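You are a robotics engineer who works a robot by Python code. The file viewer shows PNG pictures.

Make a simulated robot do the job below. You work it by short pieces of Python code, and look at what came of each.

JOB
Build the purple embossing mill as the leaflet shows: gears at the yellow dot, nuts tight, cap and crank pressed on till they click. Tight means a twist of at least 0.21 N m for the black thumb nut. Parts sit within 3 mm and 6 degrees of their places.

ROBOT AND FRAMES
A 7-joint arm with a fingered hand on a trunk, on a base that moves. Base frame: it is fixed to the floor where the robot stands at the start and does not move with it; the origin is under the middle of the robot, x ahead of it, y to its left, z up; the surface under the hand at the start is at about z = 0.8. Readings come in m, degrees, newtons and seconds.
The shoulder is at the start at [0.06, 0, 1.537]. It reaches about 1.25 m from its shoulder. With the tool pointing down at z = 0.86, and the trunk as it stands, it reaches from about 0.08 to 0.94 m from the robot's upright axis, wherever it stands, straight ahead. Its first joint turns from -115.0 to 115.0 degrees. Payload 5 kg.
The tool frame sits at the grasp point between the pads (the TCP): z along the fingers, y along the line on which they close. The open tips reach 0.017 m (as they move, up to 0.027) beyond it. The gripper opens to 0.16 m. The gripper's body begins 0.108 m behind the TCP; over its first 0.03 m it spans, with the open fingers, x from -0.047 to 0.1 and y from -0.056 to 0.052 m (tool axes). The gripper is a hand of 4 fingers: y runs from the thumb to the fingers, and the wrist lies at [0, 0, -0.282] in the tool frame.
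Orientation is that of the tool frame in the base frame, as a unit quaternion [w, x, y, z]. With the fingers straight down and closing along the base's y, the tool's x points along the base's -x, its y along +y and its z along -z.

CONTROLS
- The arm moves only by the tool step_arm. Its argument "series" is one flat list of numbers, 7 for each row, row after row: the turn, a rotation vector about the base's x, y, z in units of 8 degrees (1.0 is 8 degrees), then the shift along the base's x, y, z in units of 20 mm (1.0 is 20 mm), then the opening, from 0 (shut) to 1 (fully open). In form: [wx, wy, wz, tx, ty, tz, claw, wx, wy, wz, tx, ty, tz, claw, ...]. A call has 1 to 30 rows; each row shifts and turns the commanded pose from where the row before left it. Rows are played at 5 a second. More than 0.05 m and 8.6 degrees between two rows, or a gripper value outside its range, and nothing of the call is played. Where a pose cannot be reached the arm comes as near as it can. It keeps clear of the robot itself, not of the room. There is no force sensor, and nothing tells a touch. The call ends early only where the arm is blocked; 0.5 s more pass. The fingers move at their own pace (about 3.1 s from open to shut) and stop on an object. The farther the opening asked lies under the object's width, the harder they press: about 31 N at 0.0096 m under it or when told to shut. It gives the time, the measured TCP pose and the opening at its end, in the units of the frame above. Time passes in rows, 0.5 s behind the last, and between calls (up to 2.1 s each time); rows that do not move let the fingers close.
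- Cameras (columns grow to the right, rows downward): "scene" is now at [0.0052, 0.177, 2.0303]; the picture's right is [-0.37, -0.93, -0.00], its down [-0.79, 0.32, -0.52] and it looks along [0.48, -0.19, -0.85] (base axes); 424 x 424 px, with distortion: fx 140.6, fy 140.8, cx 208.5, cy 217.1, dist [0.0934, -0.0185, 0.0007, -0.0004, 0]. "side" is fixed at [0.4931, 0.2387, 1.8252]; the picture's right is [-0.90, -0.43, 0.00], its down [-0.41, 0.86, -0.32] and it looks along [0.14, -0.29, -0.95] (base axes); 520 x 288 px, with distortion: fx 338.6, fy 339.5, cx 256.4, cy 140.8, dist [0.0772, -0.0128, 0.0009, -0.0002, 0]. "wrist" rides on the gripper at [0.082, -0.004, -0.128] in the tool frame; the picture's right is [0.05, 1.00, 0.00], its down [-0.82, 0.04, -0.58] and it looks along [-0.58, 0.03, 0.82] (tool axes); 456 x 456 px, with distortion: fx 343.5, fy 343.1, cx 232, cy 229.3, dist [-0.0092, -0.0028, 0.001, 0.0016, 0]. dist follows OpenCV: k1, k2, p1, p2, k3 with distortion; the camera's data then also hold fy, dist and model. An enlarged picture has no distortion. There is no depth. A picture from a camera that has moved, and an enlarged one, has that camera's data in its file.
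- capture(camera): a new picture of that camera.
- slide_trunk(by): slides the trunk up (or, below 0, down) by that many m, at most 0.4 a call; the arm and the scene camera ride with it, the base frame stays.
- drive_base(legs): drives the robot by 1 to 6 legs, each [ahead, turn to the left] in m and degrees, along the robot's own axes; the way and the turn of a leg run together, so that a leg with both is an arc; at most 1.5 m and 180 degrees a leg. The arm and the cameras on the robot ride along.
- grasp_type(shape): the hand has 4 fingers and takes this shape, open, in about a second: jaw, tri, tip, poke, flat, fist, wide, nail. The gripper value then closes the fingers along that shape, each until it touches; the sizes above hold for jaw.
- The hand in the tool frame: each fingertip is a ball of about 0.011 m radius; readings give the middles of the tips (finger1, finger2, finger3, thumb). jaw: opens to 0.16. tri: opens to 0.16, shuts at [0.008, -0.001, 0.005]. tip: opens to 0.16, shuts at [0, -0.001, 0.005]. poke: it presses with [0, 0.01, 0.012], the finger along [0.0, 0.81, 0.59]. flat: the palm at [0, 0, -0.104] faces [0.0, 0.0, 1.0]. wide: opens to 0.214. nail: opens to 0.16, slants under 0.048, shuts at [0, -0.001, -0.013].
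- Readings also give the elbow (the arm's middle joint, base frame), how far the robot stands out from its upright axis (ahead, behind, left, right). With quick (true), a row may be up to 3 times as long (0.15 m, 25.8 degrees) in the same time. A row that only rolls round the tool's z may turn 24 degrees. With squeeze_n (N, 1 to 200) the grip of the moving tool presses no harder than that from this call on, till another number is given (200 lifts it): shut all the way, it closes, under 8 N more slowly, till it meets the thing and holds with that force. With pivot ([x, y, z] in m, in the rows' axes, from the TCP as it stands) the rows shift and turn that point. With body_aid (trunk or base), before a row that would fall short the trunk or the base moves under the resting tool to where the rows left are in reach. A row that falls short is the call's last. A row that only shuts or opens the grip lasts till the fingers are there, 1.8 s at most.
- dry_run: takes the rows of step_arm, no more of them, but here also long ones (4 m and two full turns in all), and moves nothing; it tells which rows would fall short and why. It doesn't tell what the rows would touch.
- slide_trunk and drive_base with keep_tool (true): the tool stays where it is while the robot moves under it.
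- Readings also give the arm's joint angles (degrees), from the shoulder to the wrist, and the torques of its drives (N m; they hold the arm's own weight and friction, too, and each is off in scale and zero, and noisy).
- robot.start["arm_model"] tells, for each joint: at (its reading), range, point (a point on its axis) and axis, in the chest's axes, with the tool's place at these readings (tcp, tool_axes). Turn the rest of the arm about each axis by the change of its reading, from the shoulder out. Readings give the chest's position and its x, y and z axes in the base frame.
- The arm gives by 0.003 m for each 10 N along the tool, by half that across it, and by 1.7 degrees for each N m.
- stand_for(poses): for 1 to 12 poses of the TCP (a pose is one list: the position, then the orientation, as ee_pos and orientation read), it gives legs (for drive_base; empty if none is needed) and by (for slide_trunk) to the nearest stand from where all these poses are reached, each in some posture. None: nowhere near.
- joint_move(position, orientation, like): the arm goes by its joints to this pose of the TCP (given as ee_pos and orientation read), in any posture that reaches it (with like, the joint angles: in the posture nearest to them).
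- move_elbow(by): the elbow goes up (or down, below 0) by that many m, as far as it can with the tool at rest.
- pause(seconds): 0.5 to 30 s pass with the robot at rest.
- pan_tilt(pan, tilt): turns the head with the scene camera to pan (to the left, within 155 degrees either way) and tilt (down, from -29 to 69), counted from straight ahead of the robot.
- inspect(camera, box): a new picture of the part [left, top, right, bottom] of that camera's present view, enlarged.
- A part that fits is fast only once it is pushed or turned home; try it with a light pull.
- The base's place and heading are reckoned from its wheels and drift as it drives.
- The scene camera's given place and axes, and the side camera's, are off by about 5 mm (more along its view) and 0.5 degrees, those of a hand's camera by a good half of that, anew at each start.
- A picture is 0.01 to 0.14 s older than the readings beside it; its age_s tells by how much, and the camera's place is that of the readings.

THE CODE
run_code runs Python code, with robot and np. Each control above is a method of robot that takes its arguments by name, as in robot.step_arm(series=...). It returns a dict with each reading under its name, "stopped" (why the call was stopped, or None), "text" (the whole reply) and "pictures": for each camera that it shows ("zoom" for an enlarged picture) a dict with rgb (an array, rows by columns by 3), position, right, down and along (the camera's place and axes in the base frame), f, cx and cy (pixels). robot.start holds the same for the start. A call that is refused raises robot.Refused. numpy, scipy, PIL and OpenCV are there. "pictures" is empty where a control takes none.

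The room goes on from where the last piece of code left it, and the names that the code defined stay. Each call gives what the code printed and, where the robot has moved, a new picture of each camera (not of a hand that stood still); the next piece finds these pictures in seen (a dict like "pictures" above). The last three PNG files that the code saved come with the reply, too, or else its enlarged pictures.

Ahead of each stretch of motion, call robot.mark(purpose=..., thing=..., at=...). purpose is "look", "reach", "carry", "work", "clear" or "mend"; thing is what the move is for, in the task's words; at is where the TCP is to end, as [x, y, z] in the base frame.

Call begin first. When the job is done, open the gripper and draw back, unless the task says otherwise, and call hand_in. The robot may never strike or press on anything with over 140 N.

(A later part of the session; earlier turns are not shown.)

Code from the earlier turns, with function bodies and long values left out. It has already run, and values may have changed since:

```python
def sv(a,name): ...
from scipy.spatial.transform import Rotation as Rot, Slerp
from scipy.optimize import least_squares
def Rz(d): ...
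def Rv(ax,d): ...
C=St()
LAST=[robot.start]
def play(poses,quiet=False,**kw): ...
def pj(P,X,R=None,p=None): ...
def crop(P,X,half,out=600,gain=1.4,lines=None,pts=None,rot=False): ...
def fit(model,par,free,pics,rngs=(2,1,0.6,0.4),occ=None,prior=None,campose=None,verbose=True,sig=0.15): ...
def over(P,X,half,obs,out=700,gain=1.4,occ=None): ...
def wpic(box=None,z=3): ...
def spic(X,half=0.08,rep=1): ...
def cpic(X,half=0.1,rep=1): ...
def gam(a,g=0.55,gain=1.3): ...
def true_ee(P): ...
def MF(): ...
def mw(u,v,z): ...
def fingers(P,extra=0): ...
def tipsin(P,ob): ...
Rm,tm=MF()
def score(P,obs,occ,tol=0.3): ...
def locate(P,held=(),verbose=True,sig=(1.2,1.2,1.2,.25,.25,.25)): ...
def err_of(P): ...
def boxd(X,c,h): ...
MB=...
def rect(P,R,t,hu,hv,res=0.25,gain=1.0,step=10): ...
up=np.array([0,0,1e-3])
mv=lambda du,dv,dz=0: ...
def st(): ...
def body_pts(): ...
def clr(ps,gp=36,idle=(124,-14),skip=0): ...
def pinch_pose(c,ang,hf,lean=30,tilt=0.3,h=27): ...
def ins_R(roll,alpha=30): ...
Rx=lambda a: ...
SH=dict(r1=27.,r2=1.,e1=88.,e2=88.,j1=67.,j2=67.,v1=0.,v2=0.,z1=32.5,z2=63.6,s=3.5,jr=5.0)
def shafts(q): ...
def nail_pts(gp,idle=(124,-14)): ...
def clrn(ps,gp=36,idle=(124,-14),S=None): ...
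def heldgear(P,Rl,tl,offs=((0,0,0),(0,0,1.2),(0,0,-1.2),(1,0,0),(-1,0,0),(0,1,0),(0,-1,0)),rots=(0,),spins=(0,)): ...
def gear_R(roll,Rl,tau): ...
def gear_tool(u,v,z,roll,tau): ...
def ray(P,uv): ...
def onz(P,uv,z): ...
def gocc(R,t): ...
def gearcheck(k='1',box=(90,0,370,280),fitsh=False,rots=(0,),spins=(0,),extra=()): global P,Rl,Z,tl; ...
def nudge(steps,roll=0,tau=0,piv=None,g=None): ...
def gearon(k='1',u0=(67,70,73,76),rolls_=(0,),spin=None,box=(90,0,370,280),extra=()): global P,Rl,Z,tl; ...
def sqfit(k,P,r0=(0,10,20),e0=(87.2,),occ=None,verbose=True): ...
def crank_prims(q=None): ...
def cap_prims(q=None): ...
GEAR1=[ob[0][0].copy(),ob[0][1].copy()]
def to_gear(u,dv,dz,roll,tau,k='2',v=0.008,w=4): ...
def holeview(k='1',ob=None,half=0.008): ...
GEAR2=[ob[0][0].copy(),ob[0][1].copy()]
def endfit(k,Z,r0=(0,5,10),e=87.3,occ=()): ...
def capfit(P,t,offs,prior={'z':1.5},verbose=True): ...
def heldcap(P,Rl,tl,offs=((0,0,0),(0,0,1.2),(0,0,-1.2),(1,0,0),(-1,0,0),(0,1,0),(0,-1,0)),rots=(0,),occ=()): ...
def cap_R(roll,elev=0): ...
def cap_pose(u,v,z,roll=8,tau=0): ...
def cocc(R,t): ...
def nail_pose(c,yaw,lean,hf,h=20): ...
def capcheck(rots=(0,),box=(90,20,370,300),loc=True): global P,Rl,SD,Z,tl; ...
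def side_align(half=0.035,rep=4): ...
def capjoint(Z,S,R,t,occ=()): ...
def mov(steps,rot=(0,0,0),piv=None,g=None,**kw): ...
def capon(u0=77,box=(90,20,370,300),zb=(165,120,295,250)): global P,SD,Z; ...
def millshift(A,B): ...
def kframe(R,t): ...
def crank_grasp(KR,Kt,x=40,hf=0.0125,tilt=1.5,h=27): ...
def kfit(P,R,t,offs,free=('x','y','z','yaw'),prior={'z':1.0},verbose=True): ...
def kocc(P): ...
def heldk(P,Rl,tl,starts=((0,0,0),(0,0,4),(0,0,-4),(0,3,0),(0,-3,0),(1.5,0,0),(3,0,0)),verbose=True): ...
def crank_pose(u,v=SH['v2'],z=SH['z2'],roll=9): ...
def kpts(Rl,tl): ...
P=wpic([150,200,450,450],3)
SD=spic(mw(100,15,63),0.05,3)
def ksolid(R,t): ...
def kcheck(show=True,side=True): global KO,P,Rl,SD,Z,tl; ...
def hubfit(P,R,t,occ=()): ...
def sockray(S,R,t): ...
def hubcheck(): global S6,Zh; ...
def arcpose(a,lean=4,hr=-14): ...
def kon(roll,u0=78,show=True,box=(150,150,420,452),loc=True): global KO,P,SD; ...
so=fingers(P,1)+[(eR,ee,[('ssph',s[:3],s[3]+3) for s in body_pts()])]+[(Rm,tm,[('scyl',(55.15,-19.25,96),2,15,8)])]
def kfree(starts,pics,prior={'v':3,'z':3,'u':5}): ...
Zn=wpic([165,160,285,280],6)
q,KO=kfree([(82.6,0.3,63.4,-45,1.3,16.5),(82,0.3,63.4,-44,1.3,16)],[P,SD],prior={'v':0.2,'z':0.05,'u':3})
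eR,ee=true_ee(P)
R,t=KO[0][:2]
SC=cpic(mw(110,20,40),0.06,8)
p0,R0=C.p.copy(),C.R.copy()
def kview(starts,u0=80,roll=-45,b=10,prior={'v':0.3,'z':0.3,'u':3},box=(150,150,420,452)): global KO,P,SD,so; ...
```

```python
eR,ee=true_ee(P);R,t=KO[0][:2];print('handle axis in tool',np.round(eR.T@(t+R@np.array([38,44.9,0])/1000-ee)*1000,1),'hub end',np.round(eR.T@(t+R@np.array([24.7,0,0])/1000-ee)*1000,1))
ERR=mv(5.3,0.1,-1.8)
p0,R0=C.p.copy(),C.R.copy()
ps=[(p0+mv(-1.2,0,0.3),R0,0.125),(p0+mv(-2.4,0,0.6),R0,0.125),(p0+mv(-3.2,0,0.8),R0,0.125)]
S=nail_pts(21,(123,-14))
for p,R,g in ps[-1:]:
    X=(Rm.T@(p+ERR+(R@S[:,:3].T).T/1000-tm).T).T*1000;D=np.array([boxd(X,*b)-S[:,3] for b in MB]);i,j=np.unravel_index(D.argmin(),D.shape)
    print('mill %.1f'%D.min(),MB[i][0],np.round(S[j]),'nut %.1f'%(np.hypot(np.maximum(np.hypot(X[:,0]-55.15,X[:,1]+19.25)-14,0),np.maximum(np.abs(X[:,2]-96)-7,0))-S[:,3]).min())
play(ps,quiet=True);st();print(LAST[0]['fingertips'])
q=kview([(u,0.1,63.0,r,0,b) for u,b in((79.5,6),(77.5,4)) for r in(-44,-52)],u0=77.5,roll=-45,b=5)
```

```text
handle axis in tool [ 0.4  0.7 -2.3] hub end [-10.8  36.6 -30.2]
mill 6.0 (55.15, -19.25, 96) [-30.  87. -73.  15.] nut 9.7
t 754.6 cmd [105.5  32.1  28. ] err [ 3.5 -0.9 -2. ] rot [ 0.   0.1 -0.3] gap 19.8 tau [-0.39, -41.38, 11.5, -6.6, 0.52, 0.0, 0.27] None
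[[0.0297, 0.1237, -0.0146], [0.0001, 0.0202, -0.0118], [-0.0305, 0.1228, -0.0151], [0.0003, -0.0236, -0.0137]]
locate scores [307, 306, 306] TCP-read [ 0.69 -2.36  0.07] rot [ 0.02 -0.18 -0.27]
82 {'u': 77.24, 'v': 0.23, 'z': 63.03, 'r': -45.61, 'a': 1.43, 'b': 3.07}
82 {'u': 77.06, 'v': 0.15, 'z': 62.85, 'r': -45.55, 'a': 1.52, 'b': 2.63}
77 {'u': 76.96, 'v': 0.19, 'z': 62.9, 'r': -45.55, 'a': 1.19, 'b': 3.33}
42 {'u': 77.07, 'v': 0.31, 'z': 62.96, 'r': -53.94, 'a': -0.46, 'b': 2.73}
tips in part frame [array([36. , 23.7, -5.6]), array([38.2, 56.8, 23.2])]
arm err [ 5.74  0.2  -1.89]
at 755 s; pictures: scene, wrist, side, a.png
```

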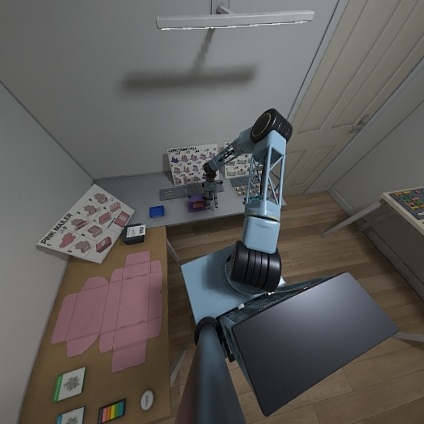

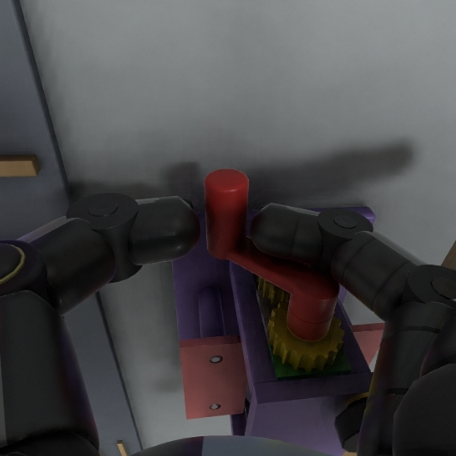

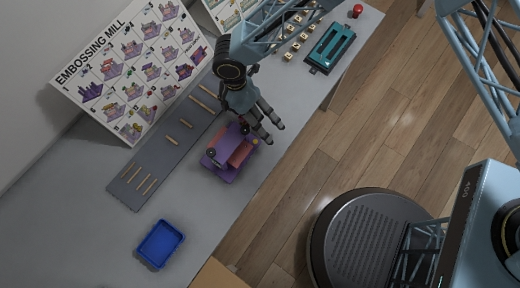

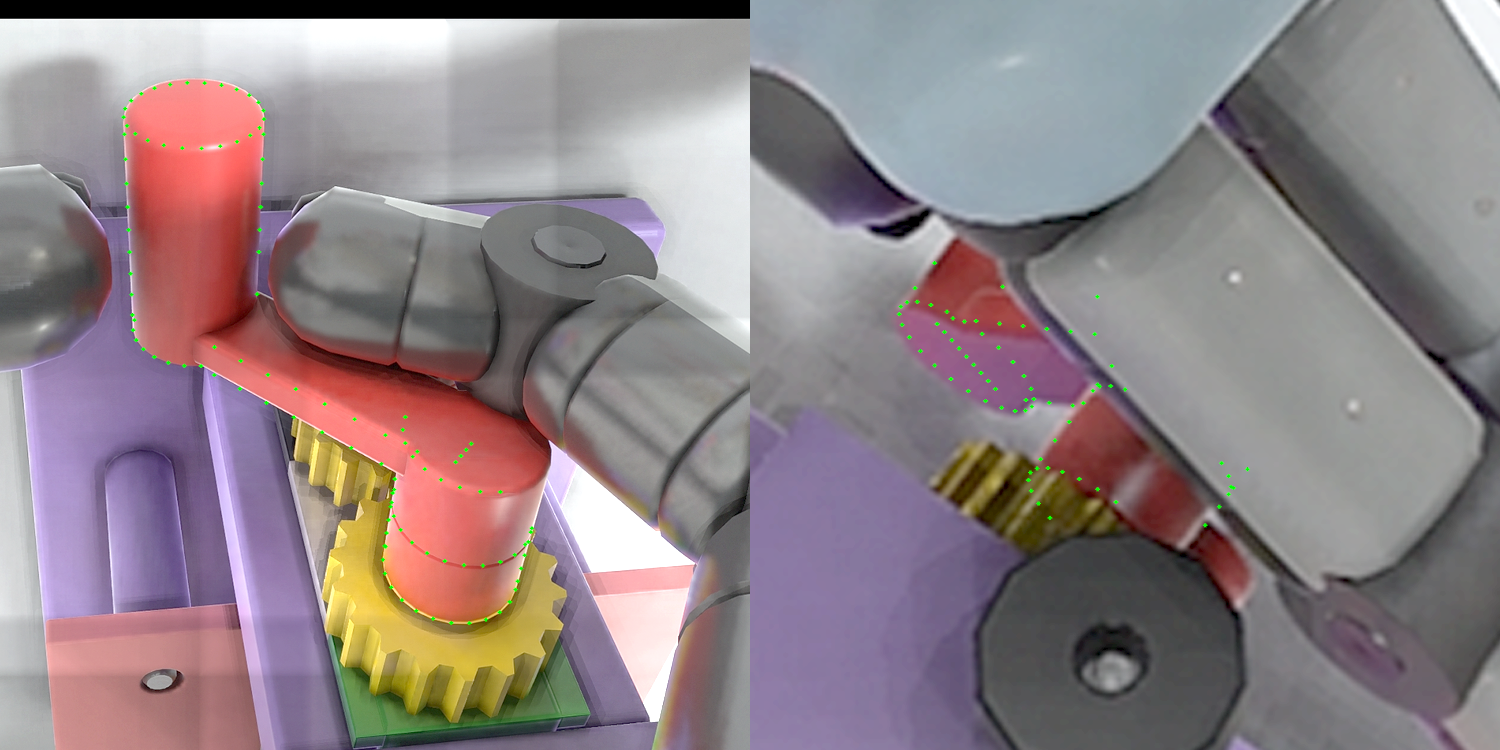

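```python
p0,R0=C.p.copy(),C.R.copy();th0=np.radians(-45.6);ps=[]
for a,e in((-47,0.8),(-51,2.0),(-57,3.0),(-64,3.5),(-71,3.5),(-78,3.5),(-84,3.5),(-87.5,3.5),(-89,3.5)):
    th=np.radians(a);f=(a+45.6)/-44.4
    ps.append((p0+mv(0.5*min(1,f*4),44.9*(np.cos(th)-np.cos(th0))-e,44.9*(np.sin(th)-np.sin(th0))-1.5*f),R0,0.125))
S=nail_pts(21,(123,-14));clrn([(p+ERR,R,g) for p,R,g in ps],S=S)
robot.mark(purpose='work',thing='red crank (turn it to hang down as the leaflet shows)',at=[float(x) for x in ps[-1][0]])
play(ps,quiet=True);st();print(LAST[0]['fingertips'])
q=kview([(u,0.1,63.0,r,0,b) for u,b in((79.5,8),(77.5,4)) for r in(-80,-87,-94)],u0=78,roll=-87,b=5,box=(120,150,390,452))
```

```text
mill [7, 6, 7, 7, 8, 9, 10, 11, 12]
table [54, 52, 49, 46, 44, 42, 41, 41, 41]
t 756.7 cmd [106.   -2.   13.7] err [ 2.1 -0.6 -2.3] rot [ 0.   0.1 -0.3] gap 20.6 tau [0.59, -41.59, 8.8, -6.86, 0.26, 0.17, 0.28] None
[[0.0297, 0.1237, -0.0146], [0.0005, 0.021, -0.0119], [-0.0305, 0.1228, -0.0151], [0.0003, -0.0236, -0.0137]]
locate scores [324, 324, 282] TCP-read [ 1.02 -2.   -0.07] rot [ 0.   -0.3  -0.24]
93 {'u': 82.01, 'v': 0.16, 'z': 63.4, 'r': -82.16, 'a': -4.34, 'b': 13.33}
93 {'u': 82.01, 'v': 0.16, 'z': 63.41, 'r': -82.17, 'a': -4.34, 'b': 13.33}
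69 {'u': 81.99, 'v': 0.15, 'z': 63.35, 'r': -86.07, 'a': -4.32, 'b': 13.29}
63 {'u': 76.48, 'v': 0.13, 'z': 62.78, 'r': -82.76, 'a': -2.24, 'b': 4.36}
tips in part frame [array([ 38.2,  27.2, -22.2]), array([36.2, 36.9, 21.3])]
arm err [ 3.85  0.75 -2.37]
at 757 s; pictures: scene, wrist, side, a.png
```

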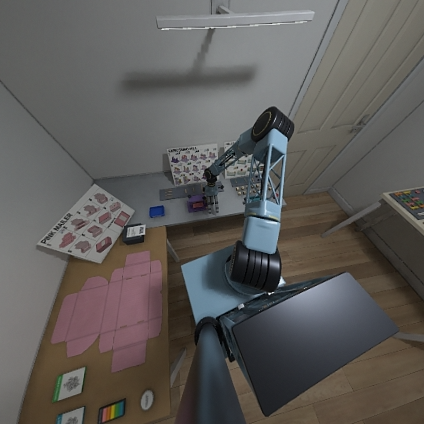

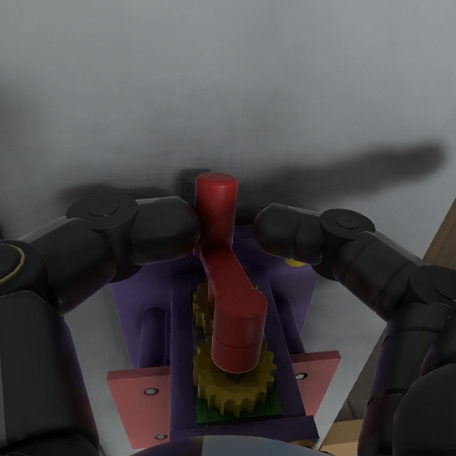

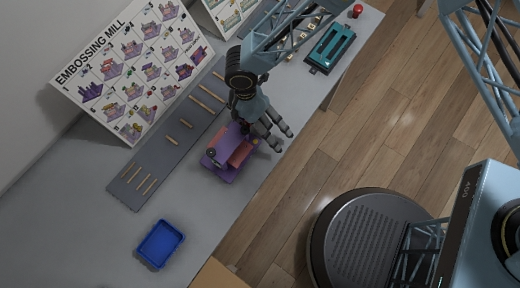

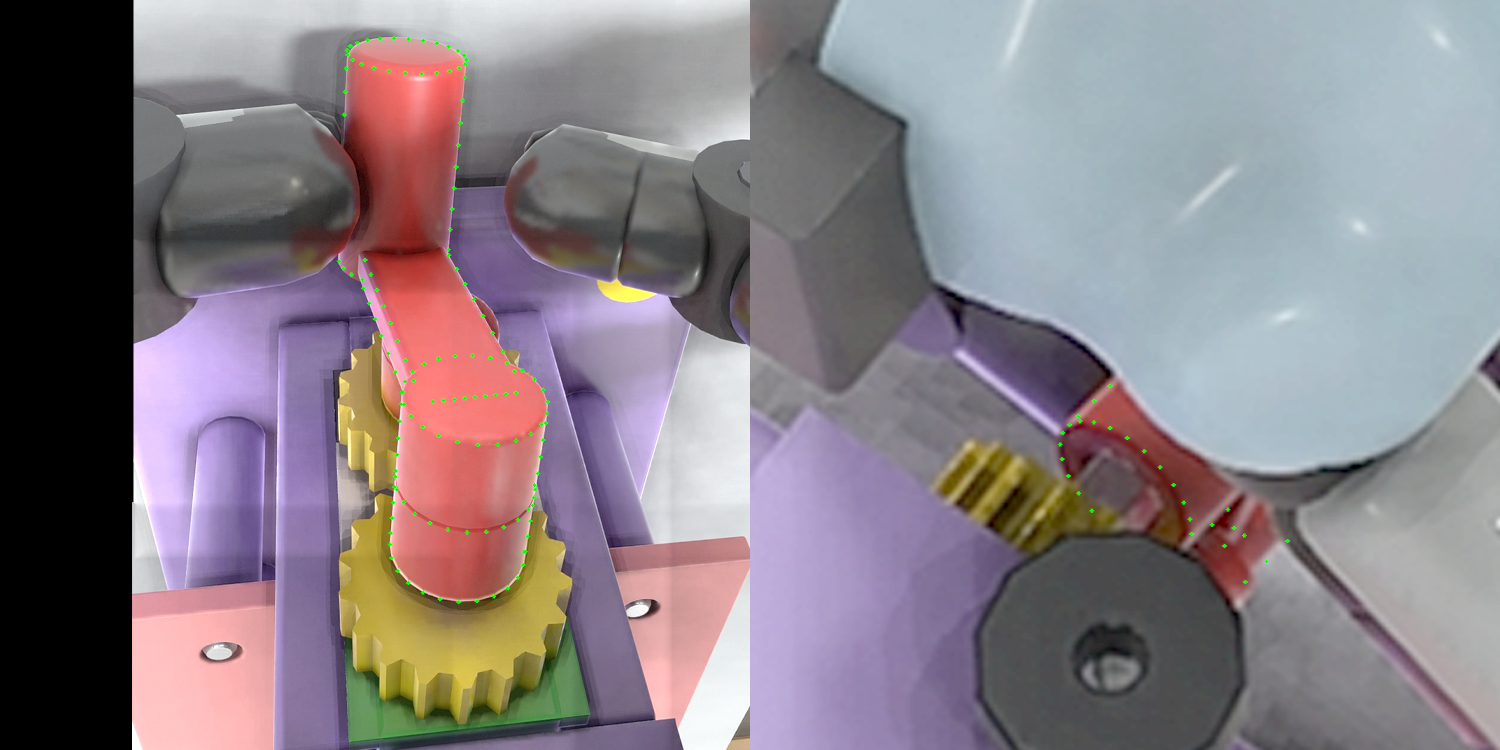

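```python
def ksdf(W,R,t):
    X=(W-t)@R*1000
    def cyl(c,hl):
        d=np.stack([np.abs(X[:,0]-c[0])-hl,np.hypot(X[:,1]-c[1],X[:,2])-9],1);return np.linalg.norm(np.maximum(d,0),axis=1)+np.minimum(d.max(1),0)
    return np.minimum(np.minimum(cyl((12.35,0),12.35),cyl((37.1,44.9),17.4)),boxd(X,(22.2,22.45,0),(2.5,22.45,6.7)))
def dig(gp):
    h=gp/2+12;f=np.array([0,h-1,-12]);t=np.array([0,-h-1,-14.5]) if gp>0 else np.array([0,-10.9,-15.3])
    if gp<=0:f=np.array([0,5.7,-12.5])
    S=[]
    for c,s,r in((f,1,11),(t,-1,13)):
        S+=[(*(c+np.array([0,s*21,-13])*k),r+1.5*k) for k in np.linspace(0,1,5)]+[(*(c+[0,s*21,-13]+np.array([0,s*15,-33])*k),r+1.5) for k in np.linspace(0.25,1,4)]+[(*(c+[0,-s*7,10]),2.5)]
    return np.array(S)
KR,Kt=KO[0][:2];ERR=mv(4.2,0.6,-2.2);print('hub end',np.round(Rm.T@(Kt+KR@[0.0247,0,0]-tm)*1000,1))
TB=np.array([0,-10.9,-15.3]);Rh0=Rv(Rm[:,1],0.5)@Rm@np.diag([1,-1,-1.])
def thumb_at(u,v,z,roll):
    R=Rv(Rm[:,0],roll)@Rh0;return mw(u,v,z)-ERR-R@TB/1000,R
p0,R0=C.p.copy(),C.R.copy();pH,RH=thumb_at(125,-2.5,60,3)
Sl=Slerp([0,1],Rot.from_matrix([R0,RH]));Rr=lambda f:Sl(f).as_matrix()
print(np.round(Rm.T@(pH-tm)*1000,1))
ps=[(p0+mv(0,1.5,0.2),R0,0.125),(p0+mv(0.5,3,3),R0,0.125),(p0+mv(5,3.2,10),Rr(0.15),0.125),(p0+mv(12,1.5,20),Rr(0.45),0.11),(p0+mv(16,-2.5,28),Rr(0.75),0.05),(pH+mv(1.2,1.5,-2),Rr(0.95),0),(pH+mv(0.4,0,0),RH,0),(pH,RH,0)]
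for (p,R,g),gp in zip([(p0,R0,0)]+ps,(20,20,20,20,18,8,0,0,0)):
    S=dig(gp);d=ksdf(p+ERR+(R@S[:,:3].T).T/1000,KR,Kt)-S[:,3];print(np.round(Rm.T@(p-tm)*1000,1),'finger %.1f thumb %.1f'%(d[:10].min(),d[10:].min()))
clrn([(p+ERR,R,g) for p,R,g in ps+[(*thumb_at(114,-2,62,-5),0),(*thumb_at(111,-2,62,-5),0),(*thumb_at(111,-2,62,0),0)]],S=nail_pts(0,(95,4)))
```

```text
hub end [106.   -1.7  57.7]
[120.7 -13.2  46.4]
[106.   -2.   13.7] finger 7.7 thumb 0.1
[106.   -0.5  13.9] finger 6.3 thumb 1.6
[106.5   1.   16.7] finger 5.8 thumb 3.9
[111.    1.2  23.7] finger 8.3 thumb 8.9
[118.   -0.5  33.7] finger 11.6 thumb 11.8
[122.   -4.5  41.7] finger 12.6 thumb 8.0
[121.9 -11.7  44.4] finger 11.2 thumb 5.1
[121.1 -13.2  46.4] finger 10.6 thumb 4.0
[120.7 -13.2  46.4] finger 10.3 thumb 3.6
mill [8, 9, 13, 19, 25, 24, 23, 23, 12, 9, 9]
table [19, 22, 27, 32, 35, 35, 36, 36, 53, 53, 44]
at 757 s; pictures: none, as the robot has not moved
```

```python
ps2=ps[:-2]+[(pH,RH,0),(*thumb_at(122.3,-2.5,60,3),0),(*thumb_at(120.2,-2.4,60.3,3),0),(*thumb_at(118.3,-2.2,61,3),0)]
robot.mark(purpose='work',thing='red crank (press its hub onto the upper shaft)',at=[float(x) for x in thumb_at(112,-2,62,-4)[0]])
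play(ps2,quiet=True,squeeze_n=15);st();print(LAST[0]['fingertips'])
q=kview([(u,0.1,63.0,r,-1,b) for u,b in((81,9),(79.5,5)) for r in(-80,-85,-90)],u0=80,roll=-85,b=7,box=(110,150,380,420))
```

```text
t 759.2 cmd [114.  -12.9  47.4] err [ 1.8 -0.4 -2.7] rot [ 0.3 -0.2 -0.6] gap -7.0 tau [1.16, -38.46, 7.26, -6.39, 0.0, -0.2, 0.16] None
[[0.0287, 0.1171, -0.0078], [-0.0002, 0.0059, -0.0116], [-0.0297, 0.1095, -0.0027], [-0.001, -0.0111, -0.0139]]
locate scores [225, 225, 186] TCP-read [-0.55 -2.35  1.14] rot [-0.25 -0.03 -0.3 ]
13 {'u': 82.12, 'v': 1.03, 'z': 63.48, 'r': -88.6, 'a': -5.18, 'b': 9.56}
12 {'u': 79.82, 'v': 0.63, 'z': 63.13, 'r': -91.97, 'a': -1.58, 'b': 7.87}
11 {'u': 79.98, 'v': 0.45, 'z': 62.86, 'r': -85.64, 'a': -0.84, 'b': 3.33}
11 {'u': 79.17, 'v': 0.16, 'z': 62.78, 'r': -81.74, 'a': -0.13, 'b': 5.51}
tips in part frame [array([ 38.2,  -0.1, -17.6]), array([35.6, -2.7, -0.8])]
arm err [ 4.21 -0.53 -1.61]
at 759 s; pictures: scene, wrist, side, a.png
```

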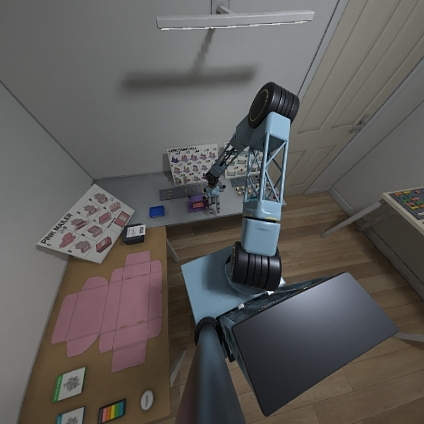

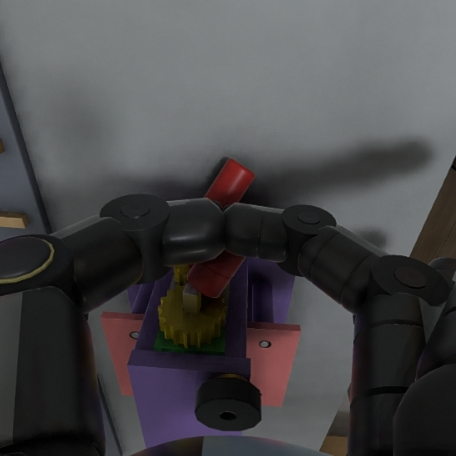

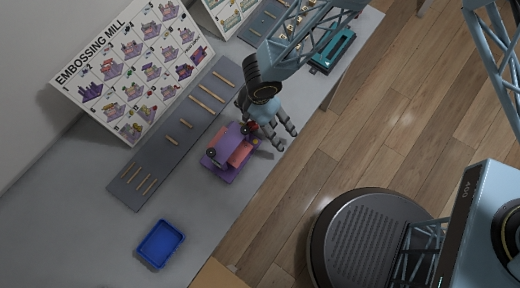

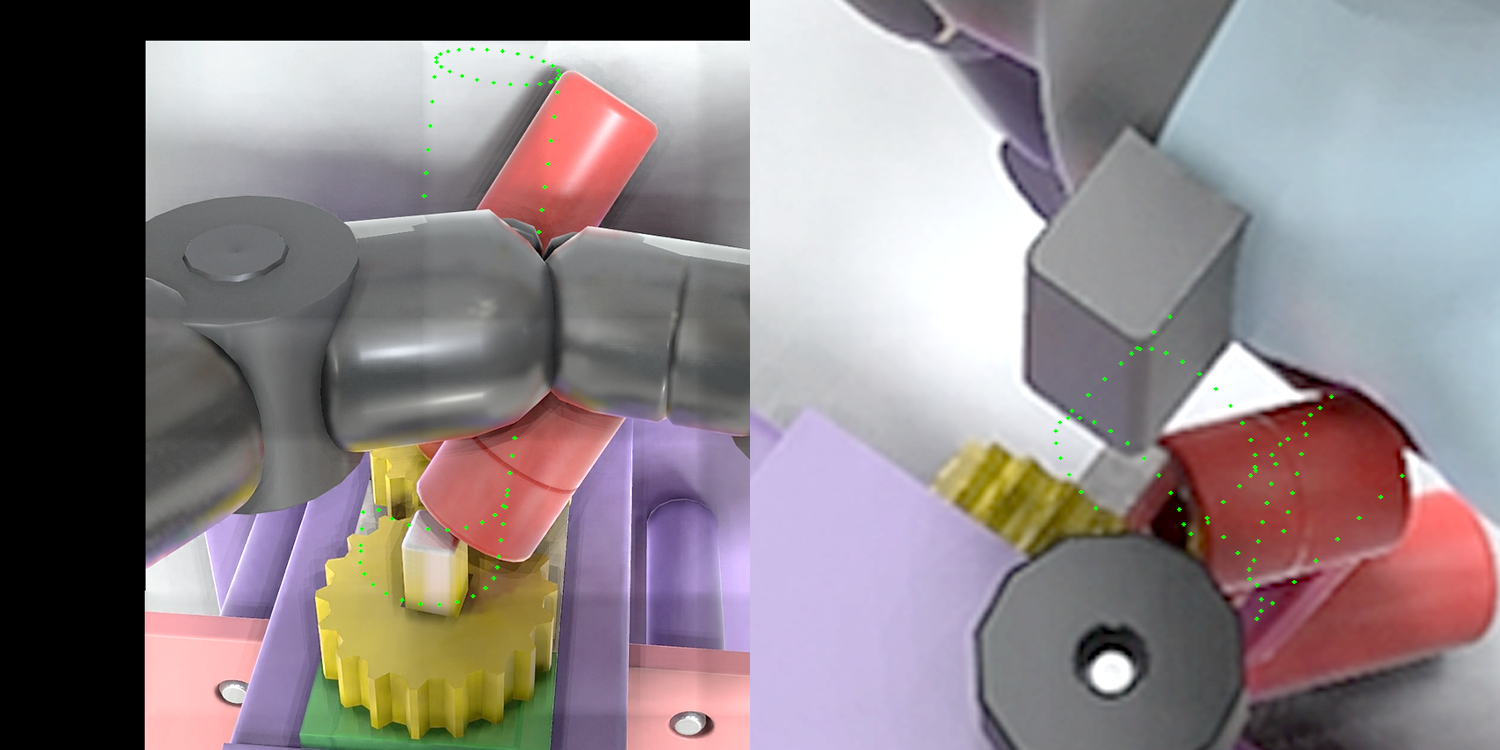

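```python
def kfree2(starts,pics,prior={'v':8,'z':8,'u':8},top=4):
    m=lambda q:[(Rm@Rz(q['a'])@Rv([0,1,0],q['b'])@Rx(q['r']),mw(q['u'],q['v'],q['z']),crank_prims())];res=[]
    for s in starts:
        q=dict(zip('uvzrab',s))
        q=fit(m,q,list(q),pics,rngs=(4,2.5,1.5,0.8,0.5),occ=lambda p:kocc(P) if p is P else so,prior=prior,verbose=False);res.append((score(P,m(q),kocc(P))+score(SD,m(q),so),q))
    res.sort(key=lambda a:-a[0])
    for s,q in res[:top]:print(round(s),{n:round(float(x),2) for n,x in q.items()})
    return res[0][1],m(res[0][1])
SD=spic(mw(105,-15,30),0.06,4);SC=cpic(mw(105,-15,30),0.07,8)
A=gam(crop(P,mw(105,-10,35),0.05,750,1.3),0.8);MA=crop.M.copy();B=gam(crop(SD,mw(105,-15,30),0.045,750,1.4),0.75);MB_=crop.M.copy()
sv(np.hstack([A,B]),'a.png');sv(gam(crop(SC,mw(105,-15,30),0.06,750,1.5),0.7),'b.png')
```

```text
at 759 s; pictures: a.png, b.png
```

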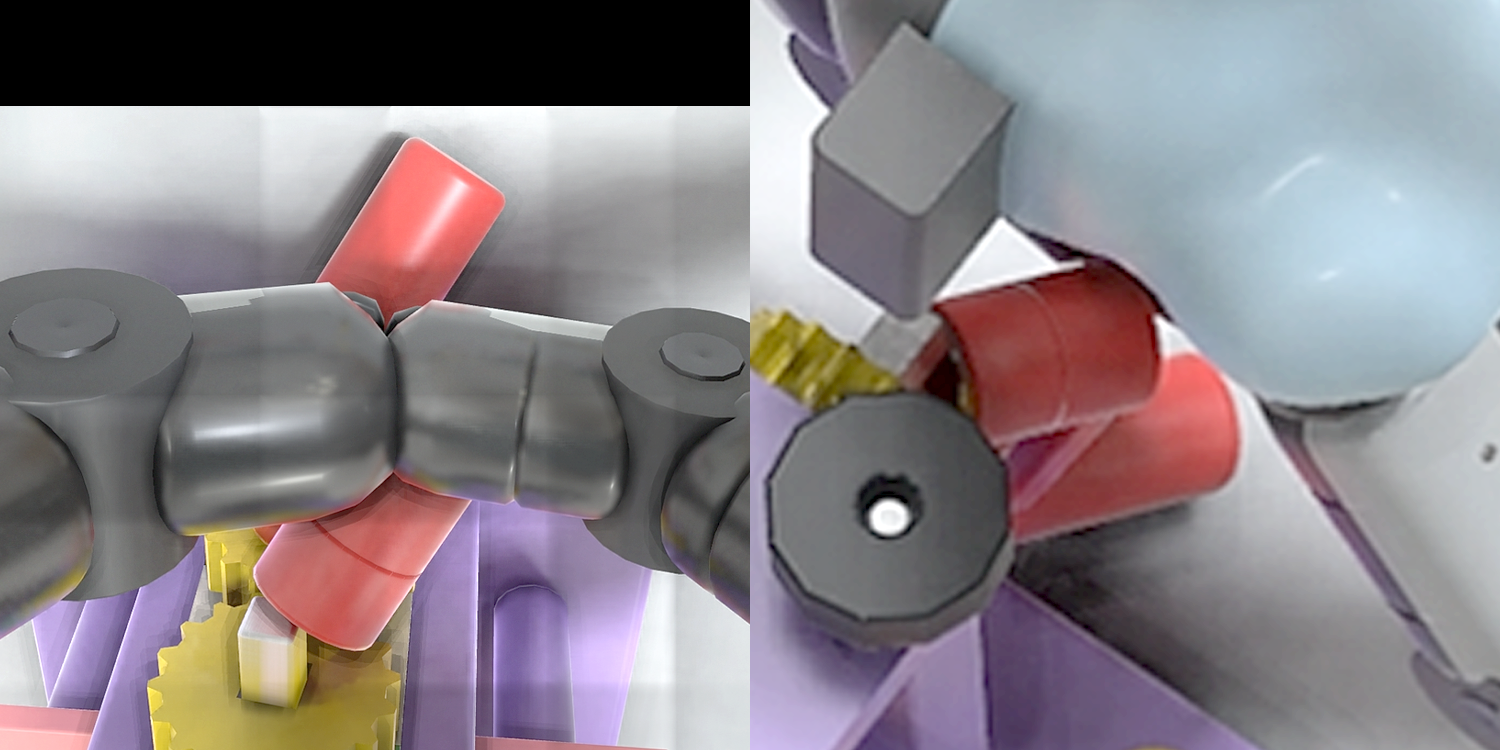

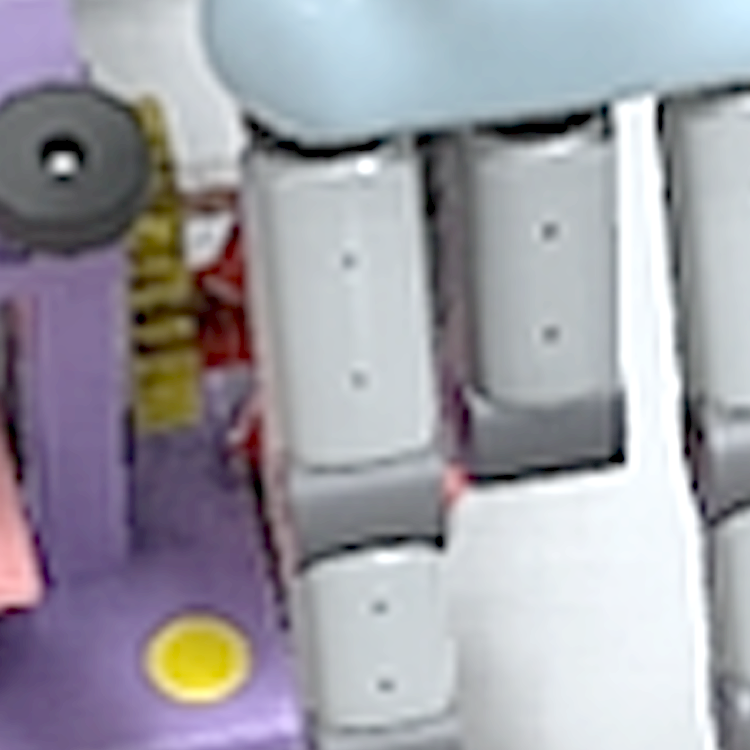

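```python
def kpose(q): return Rm@Rz(q[4])@Rv([0,1,0],q[5])@Rx(q[3]),mw(*q[:3])
def resid(q):
    R,t=kpose(q);r=[]
    for loc,a,b in(((0,0,0),(312,605),(215,372)),((54.5,44.9,0),(460,168),(468,420)),((24.7,0,0),None,(385,330))):
        X=t+R@np.array(loc)/1000
        if a:r+=list(pj(P,X)[0]*MA[0,0]+MA[:,2]-a)
        r+=list(pj(SD,X)[0]*MB_[0,0]+MB_[:,2]-b)
    return r
s=least_squares(resid,[90,-10,50,-90,-35,15]);print(np.round(s.x,1),np.round(s.fun))
q,KO=kfree2([s.x+d for d in([0]*6,[0,0,2,0,0,0],[0,0,-2,0,0,0],[0,0,0,5,0,0],[0,0,0,-5,0,0],[0,0,0,0,0,5],[0,0,0,0,0,-5])],[P,SD])
R,t=KO[0][:2]
for loc in((0,0,0),(24.7,0,0),(19.7,44.9,0),(54.5,44.9,0),(27,27,0)):print(loc,np.round(Rm.T@(t+R@np.array(loc)/1000-tm)*1000,1))
eR,ee=true_ee(P);S=dig(0);d=ksdf(ee+(eR@S[:,:3].T).T/1000,R,t)-S[:,3];print(np.round(d,1))
sv(np.hstack([gam(over(P,mw(105,-10,35),0.05,KO,750,1.3,occ=kocc(P)),0.8),gam(over(SD,mw(105,-15,30),0.045,KO,750,1.4),0.75)]),'a.png')
```

```text
[ 85.3  -5.1  58.  -84.2 -32.2  20.9] [ 7. -3. -9. -2.  1.  3. -2. -2.  4. -2.]
91 {'u': 83.99, 'v': -4.3, 'z': 57.15, 'r': -83.37, 'a': -32.05, 'b': 19.26}
91 {'u': 83.97, 'v': -4.3, 'z': 57.15, 'r': -83.39, 'a': -32.0, 'b': 19.24}
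91 {'u': 83.97, 'v': -4.3, 'z': 57.15, 'r': -83.39, 'a': -32.01, 'b': 19.24}
91 {'u': 83.98, 'v': -4.3, 'z': 57.14, 'r': -83.37, 'a': -32.05, 'b': 19.26}
(0, 0, 0) [84.  -4.3 57.1]
(24.7, 0, 0) [103.7 -16.7  49. ]
(19.7, 44.9, 0) [90.  -2.   8.5]
(54.5, 44.9, 0) [117.9 -19.4  -2.9]
(27, 27, 0) [ 99.7 -10.5  22.9]
[ 0.3  2.8  6.3 10.6 15.3 22.6 30.6 39.  47.5  7.5  1.5  6.1 10.7 15.3 20.  26.6 33.6 40.9 48.5  6.7]
at 759 s; pictures: a.png
```

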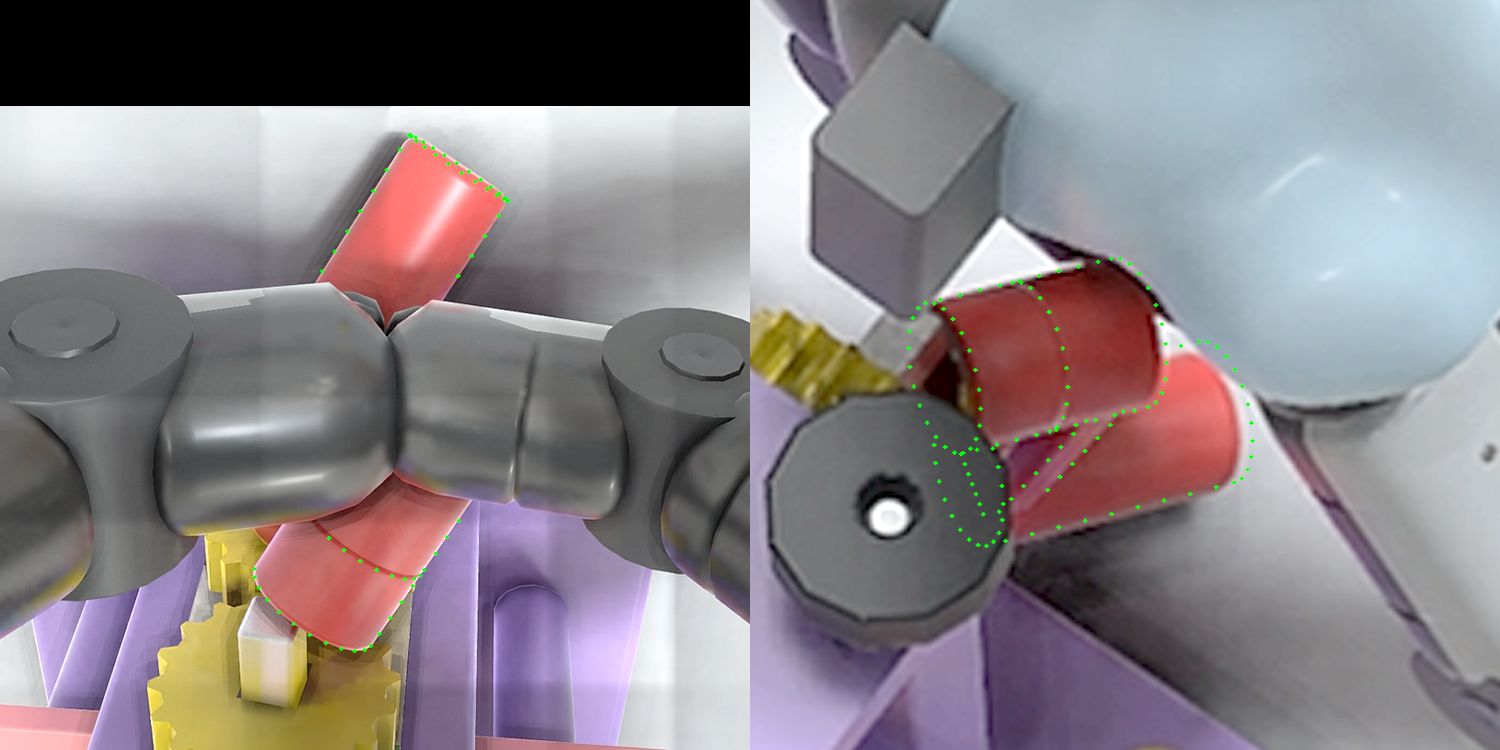

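```python
KR,Kt=KO[0][:2];eR,ee=true_ee(P);ERR=ee-C.p;print('err',np.round(Rm.T@ERR*1000,1));tipsin(P,KO)
for k in(0,10):
    c=ee+eR@S[k,:3]/1000;g=np.array([(ksdf((c+mv(*e)*0.1)[None],KR,Kt)-ksdf((c-mv(*e)*0.1)[None],KR,Kt))[0]/0.2 for e in np.eye(3)]);print('away',np.round(g,2))
def hub_grasp(KR,Kt,x=17,lean=8,back=0):
    # hand x along the hub, fingers down the arm's plane normal; pinch line through the hub's axis
    ex=KR[:,0];ez=-up/np.linalg.norm(up);ez=ez-ex*(ez@ex);ez/=np.linalg.norm(ez);R=np.stack([ex,np.cross(ez,ex),ez],1)
    R=Rv(R[:,1],-lean)@R;mid=np.array([0,-1.0,-13.2])
    return Kt+KR@np.array([x,0,0])/1000-R@(mid+[0,0,back])/1000,R
pg,Rg=hub_grasp(KR,Kt);print(np.round(Rm.T@Rg,2),np.round(Rm.T@(pg-tm)*1000,1))
for gp in(30,26):
    S2=dig(gp);print(gp,np.round(ksdf(pg+(Rg@S2[:,:3].T).T/1000,KR,Kt)-S2[:,3],1))
clrn([(pg,Rg,0)],30);clrn([(pg,Rg,0)],13,(95,4))
ph,Rh_=hub_grasp(Rm@Rx(-90),mw(76,0,62.8));clrn([(ph,Rh_,0)],13,(95,4));clrn([(ph,Rh_,0)],30);print(np.round(Rm.T@Rh_,2))
```

```text
err [ 4.2 -0.5 -1.6]
tips in part frame [array([ 35.1, -11.5,   6.1]), array([25.2, -9.8, 20.1])]
away [ 0.92 -0.39  0.09]
away [0.65 0.55 0.53]
[[ 0.75 -0.53 -0.39]
 [-0.47 -0.85  0.24]
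 [-0.46 -0.   -0.89]] [ 91.9 -10.4  39.8]
30 [ 7.  11.9 17.1 22.5 27.9 33.9 40.7 47.9 55.6 11.4  5.  10.2 15.5 21.  26.5 32.9 39.8 47.3 55.  10.3]
26 [ 5.   9.9 15.1 20.5 26.  32.1 38.9 46.2 53.9  9.6  3.   8.2 13.6 19.1 24.6 31.  38.1 45.6 53.4  8.4]
mill [11]
table [40]
mill [1]
table [24]
mill [1]
table [43]
mill [8]
table [61]
[[ 0.99  0.   -0.14]
 [ 0.   -1.    0.  ]
 [-0.14 -0.   -0.99]]
at 759 s; pictures: none, as the robot has not moved
```

```python
robot.mark(purpose='mend',thing='red crank (slid off the shaft; grip it by its hub as it stands)',at=[float(x) for x in pg-ERR])
p0,R0=C.p.copy(),C.R.copy()
play([(p0+mv(0.3,0,0.2),R0,0.08),(p0+mv(0.6,-0.5,0.5),R0,0.16),(p0+mv(0.6,-1.0,0.8),R0,0.21),(p0+mv(0.5,-1.3,0.9),R0,0.21)],quiet=True);st();print(LAST[0]['fingertips'])
def kview2(q0,box=(110,130,380,420),c=None,spread=True):
    global P,SD,KO,so
    P=wpic(list(box),4);G=gocc(*GEAR1)+gocc(*GEAR2)+cocc(cap_R(0),mw(76,-0.3,32));R,t=kpose(q0)
    locate(P,ksolid(R,t)+G);c=t+R@[0.027,0.022,0];SD=spic(c,0.06,4);eR,ee=true_ee(P)
    so=fingers(P,1)+[(eR,ee,[('ssph',s[:3],s[3]+3) for s in body_pts()])]+[(Rm,tm,[('scyl',(55.15,-19.25,96),2,15,8)])]
    D=([0]*6,[0,0,2,0,0,0],[0,0,-2,0,0,0],[0,0,0,5,0,0],[0,0,0,-5,0,0],[0,0,0,0,0,5],[0,0,0,0,0,-5],[0,0,0,0,5,0],[0,0,0,0,-5,0]) if spread else ([0]*6,[1,0,0,0,0,0],[-1,0,0,0,0,0])
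    q,KO=kfree2([np.array(q0)+d for d in D],[P,SD],top=3);tipsin(P,KO);print('arm err',err_of(P))
    sv(np.hstack([gam(over(P,c,0.05,KO,750,1.3,occ=kocc(P)),0.8),gam(over(SD,c,0.045,KO,750,1.4,occ=so),0.75)]),'a.png');return [q[k] for k in 'uvzrab']
qv=kview2([q[k] for k in 'uvzrab'])
```

```text
t 762.0 cmd [114.5 -14.2  48.3] err [ 0.9 -1.1 -0.2] rot [ 0.3 -0.2 -0.6] gap 32.1 tau [0.81, -38.15, 6.22, -6.58, -0.09, 0.0, 0.28] None
[[0.0303, 0.124, -0.0155], [-0.0006, 0.0267, -0.011], [-0.0306, 0.1244, -0.0157], [0.0003, -0.0294, -0.0148]]
locate scores [327, 326, 258] TCP-read [ 0.24 -1.95 -1.01] rot [-0.05 -0.26 -0.19]
43 {'u': 82.57, 'v': -4.71, 'z': 58.35, 'r': -85.37, 'a': -28.52, 'b': 15.94}
43 {'u': 82.98, 'v': -3.72, 'z': 57.73, 'r': -85.48, 'a': -32.86, 'b': 13.72}
42 {'u': 82.85, 'v': -3.92, 'z': 57.97, 'r': -84.75, 'a': -31.18, 'b': 14.69}
tips in part frame [array([ 46.3, -12.6, -15.6]), array([20.2, -8.5, 34.1])]
arm err [ 2.82 -0.5  -1.16]
at 762 s; pictures: scene, wrist, side, a.png
```

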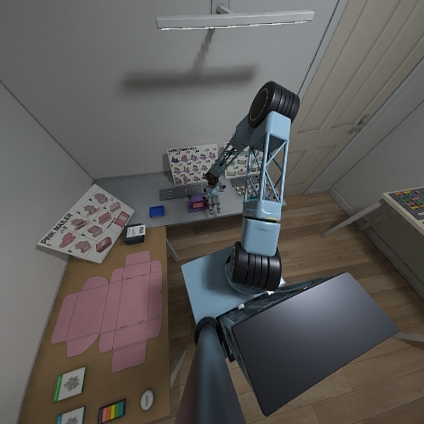

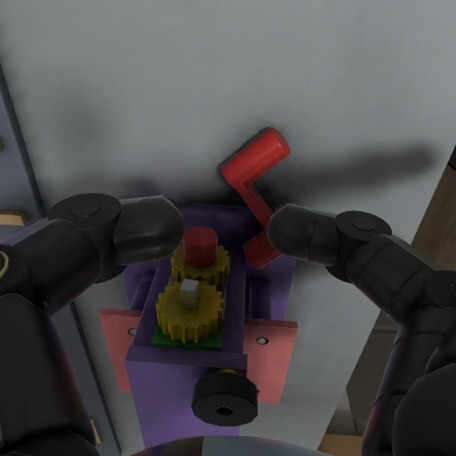

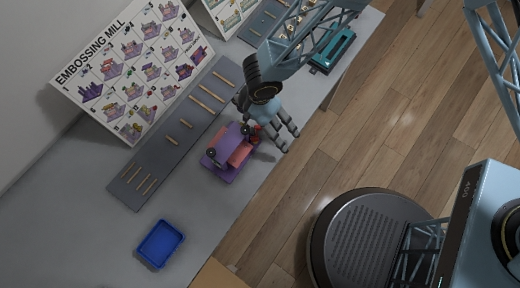

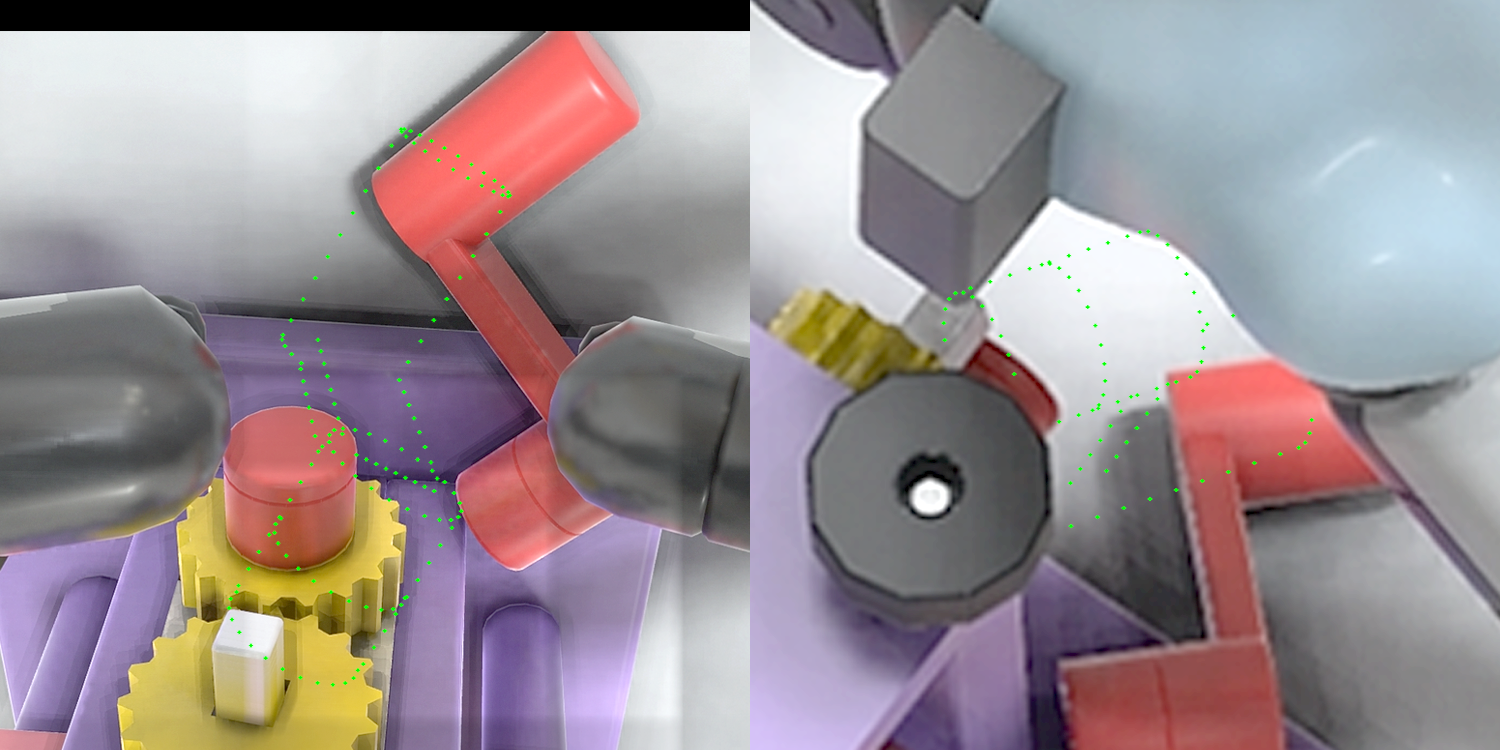

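```python
P=wpic([150,100,390,340],4);G=gocc(*GEAR1)+gocc(*GEAR2)+cocc(cap_R(0),mw(76,-0.3,32))
Pm=wpic([110,200,330,420],4);locate(Pm,G+[(Rm,tm,[('ssph',(75,-35,9),22)])]);P.p,P.R=Pm.p.copy(),Pm.R.copy()
SD=spic(mw(90,-30,0),0.06,4);eR,ee=true_ee(P)
so=fingers(P,1)+[(eR,ee,[('ssph',s[:3],s[3]+3) for s in body_pts()])]+[(Rm,tm,[('scyl',(55.15,-19.25,96),2,15,8)])]
cands=[]
for u in np.arange(56,80,2.):
  for v in np.arange(-42,-18,2.):
    for a in np.arange(-60,-38,3.):
        R,t=kpose([u,v,9,-18,a,0]);cands.append((score(P,[(R,t,crank_prims())],kocc(P),0.8),u,v,a))
cands.sort(reverse=True);print(cands[:4])
q,KO=kfree2([[u,v,9,-18,a,0] for s,u,v,a in cands[:6]],[P,SD],prior={'z':1,'u':8,'v':8});qv=[q[k] for k in 'uvzrab']
R,t=KO[0][:2]
for loc in((0,0,0),(24.7,0,0),(19.7,44.9,0),(54.5,44.9,0),(27,27,0)):print(loc,np.round(Rm.T@(t+R@np.array(loc)/1000-tm)*1000,1))
sv(np.hstack([gam(over(P,mw(90,-30,0),0.055,KO,750,1.3,occ=kocc(P)),0.8),gam(over(SD,mw(90,-30,0),0.055,KO,750,1.4),0.75)]),'a.png')
```

```text
locate scores [357, 356, 285] TCP-read [ 0.29 -1.94 -1.  ] rot [-0.06 -0.22 -0.17]
[(67.15084302790422, np.float64(62.0), np.float64(-30.0), np.float64(-45.0)), (66.275447947575, np.float64(62.0), np.float64(-30.0), np.float64(-48.0)), (65.39004250768734, np.float64(64.0), np.float64(-28.0), np.float64(-48.0)), (57.26156807399149, np.float64(62.0), np.float64(-32.0), np.float64(-42.0))]
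140 {'u': 63.88, 'v': -30.14, 'z': 12.18, 'r': -21.65, 'a': -45.72, 'b': 1.98}
140 {'u': 63.88, 'v': -30.15, 'z': 12.15, 'r': -21.72, 'a': -45.68, 'b': 1.85}
140 {'u': 63.88, 'v': -30.14, 'z': 12.16, 'r': -21.69, 'a': -45.7, 'b': 1.92}
139 {'u': 63.88, 'v': -30.15, 'z': 12.15, 'r': -21.71, 'a': -45.68, 'b': 1.84}
(0, 0, 0) [ 63.9 -30.1  12.2]
(24.7, 0, 0) [ 81.1 -47.8  11.3]
(19.7, 44.9, 0) [107.1 -14.7  -5.1]
(54.5, 44.9, 0) [131.4 -39.6  -6.3]
(27, 27, 0) [100.4 -31.7   1.3]
at 762 s; pictures: a.png
```

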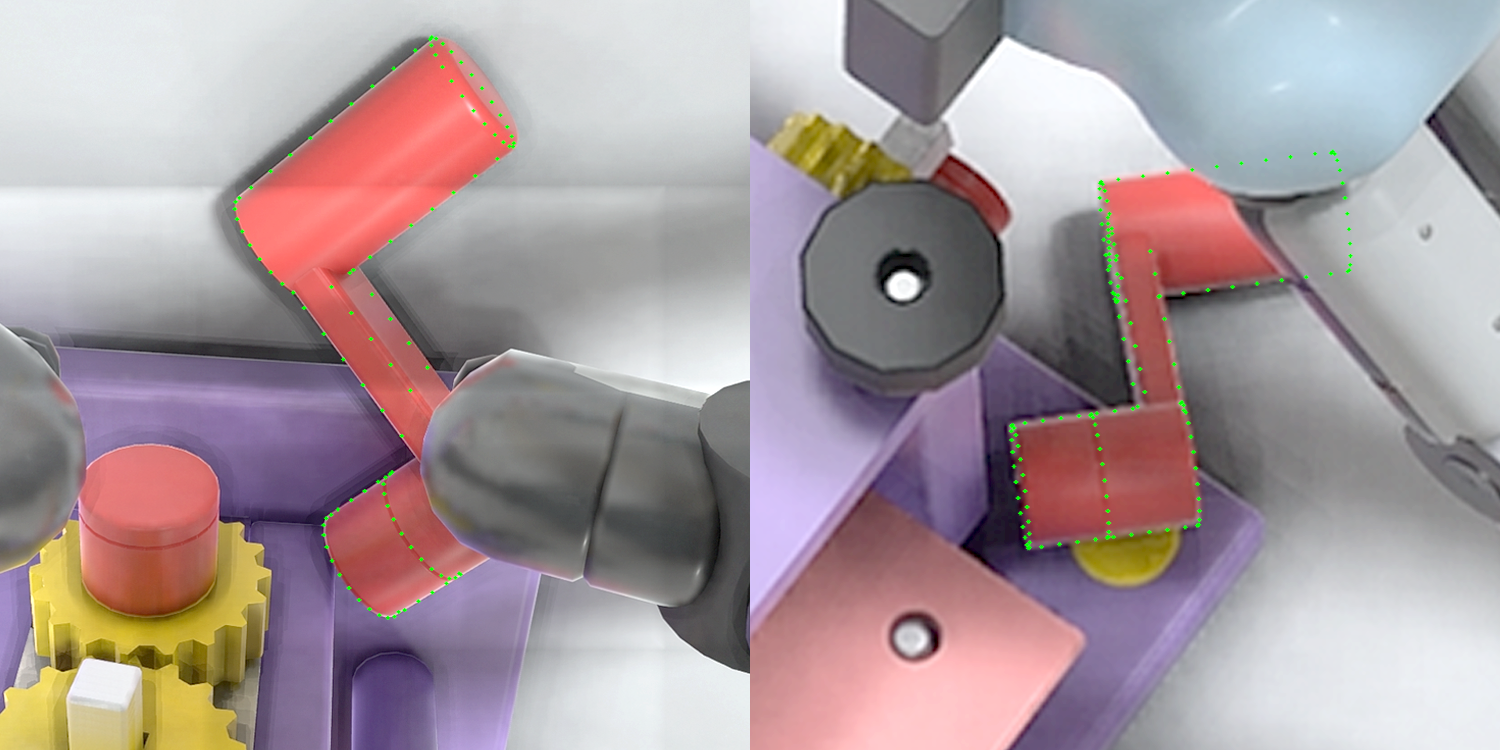

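```python
KR,Kt=KO[0][:2];QK=list(qv)
S8=spic(ee+eR@np.array([-30,70,-60])/1000,0.1,3)
# picture of the plane tool x=-42: columns = tool y, rows = tool z
Rr_=np.stack([eR[:,1],-eR[:,2],np.cross(eR[:,1],-eR[:,2])],1)
im=rect(S8,Rr_,ee+eR@np.array([-41,40,-70])/1000,110,100,0.2,1.5,20); sv(gam(im,0.75),'a.png'); print(LAST[0]['fingertips'])
```

```text
[[0.0303, 0.124, -0.0155], [-0.0006, 0.0267, -0.011], [-0.0306, 0.1244, -0.0157], [0.0003, -0.0294, -0.0148]]
at 762 s; pictures: a.png
```

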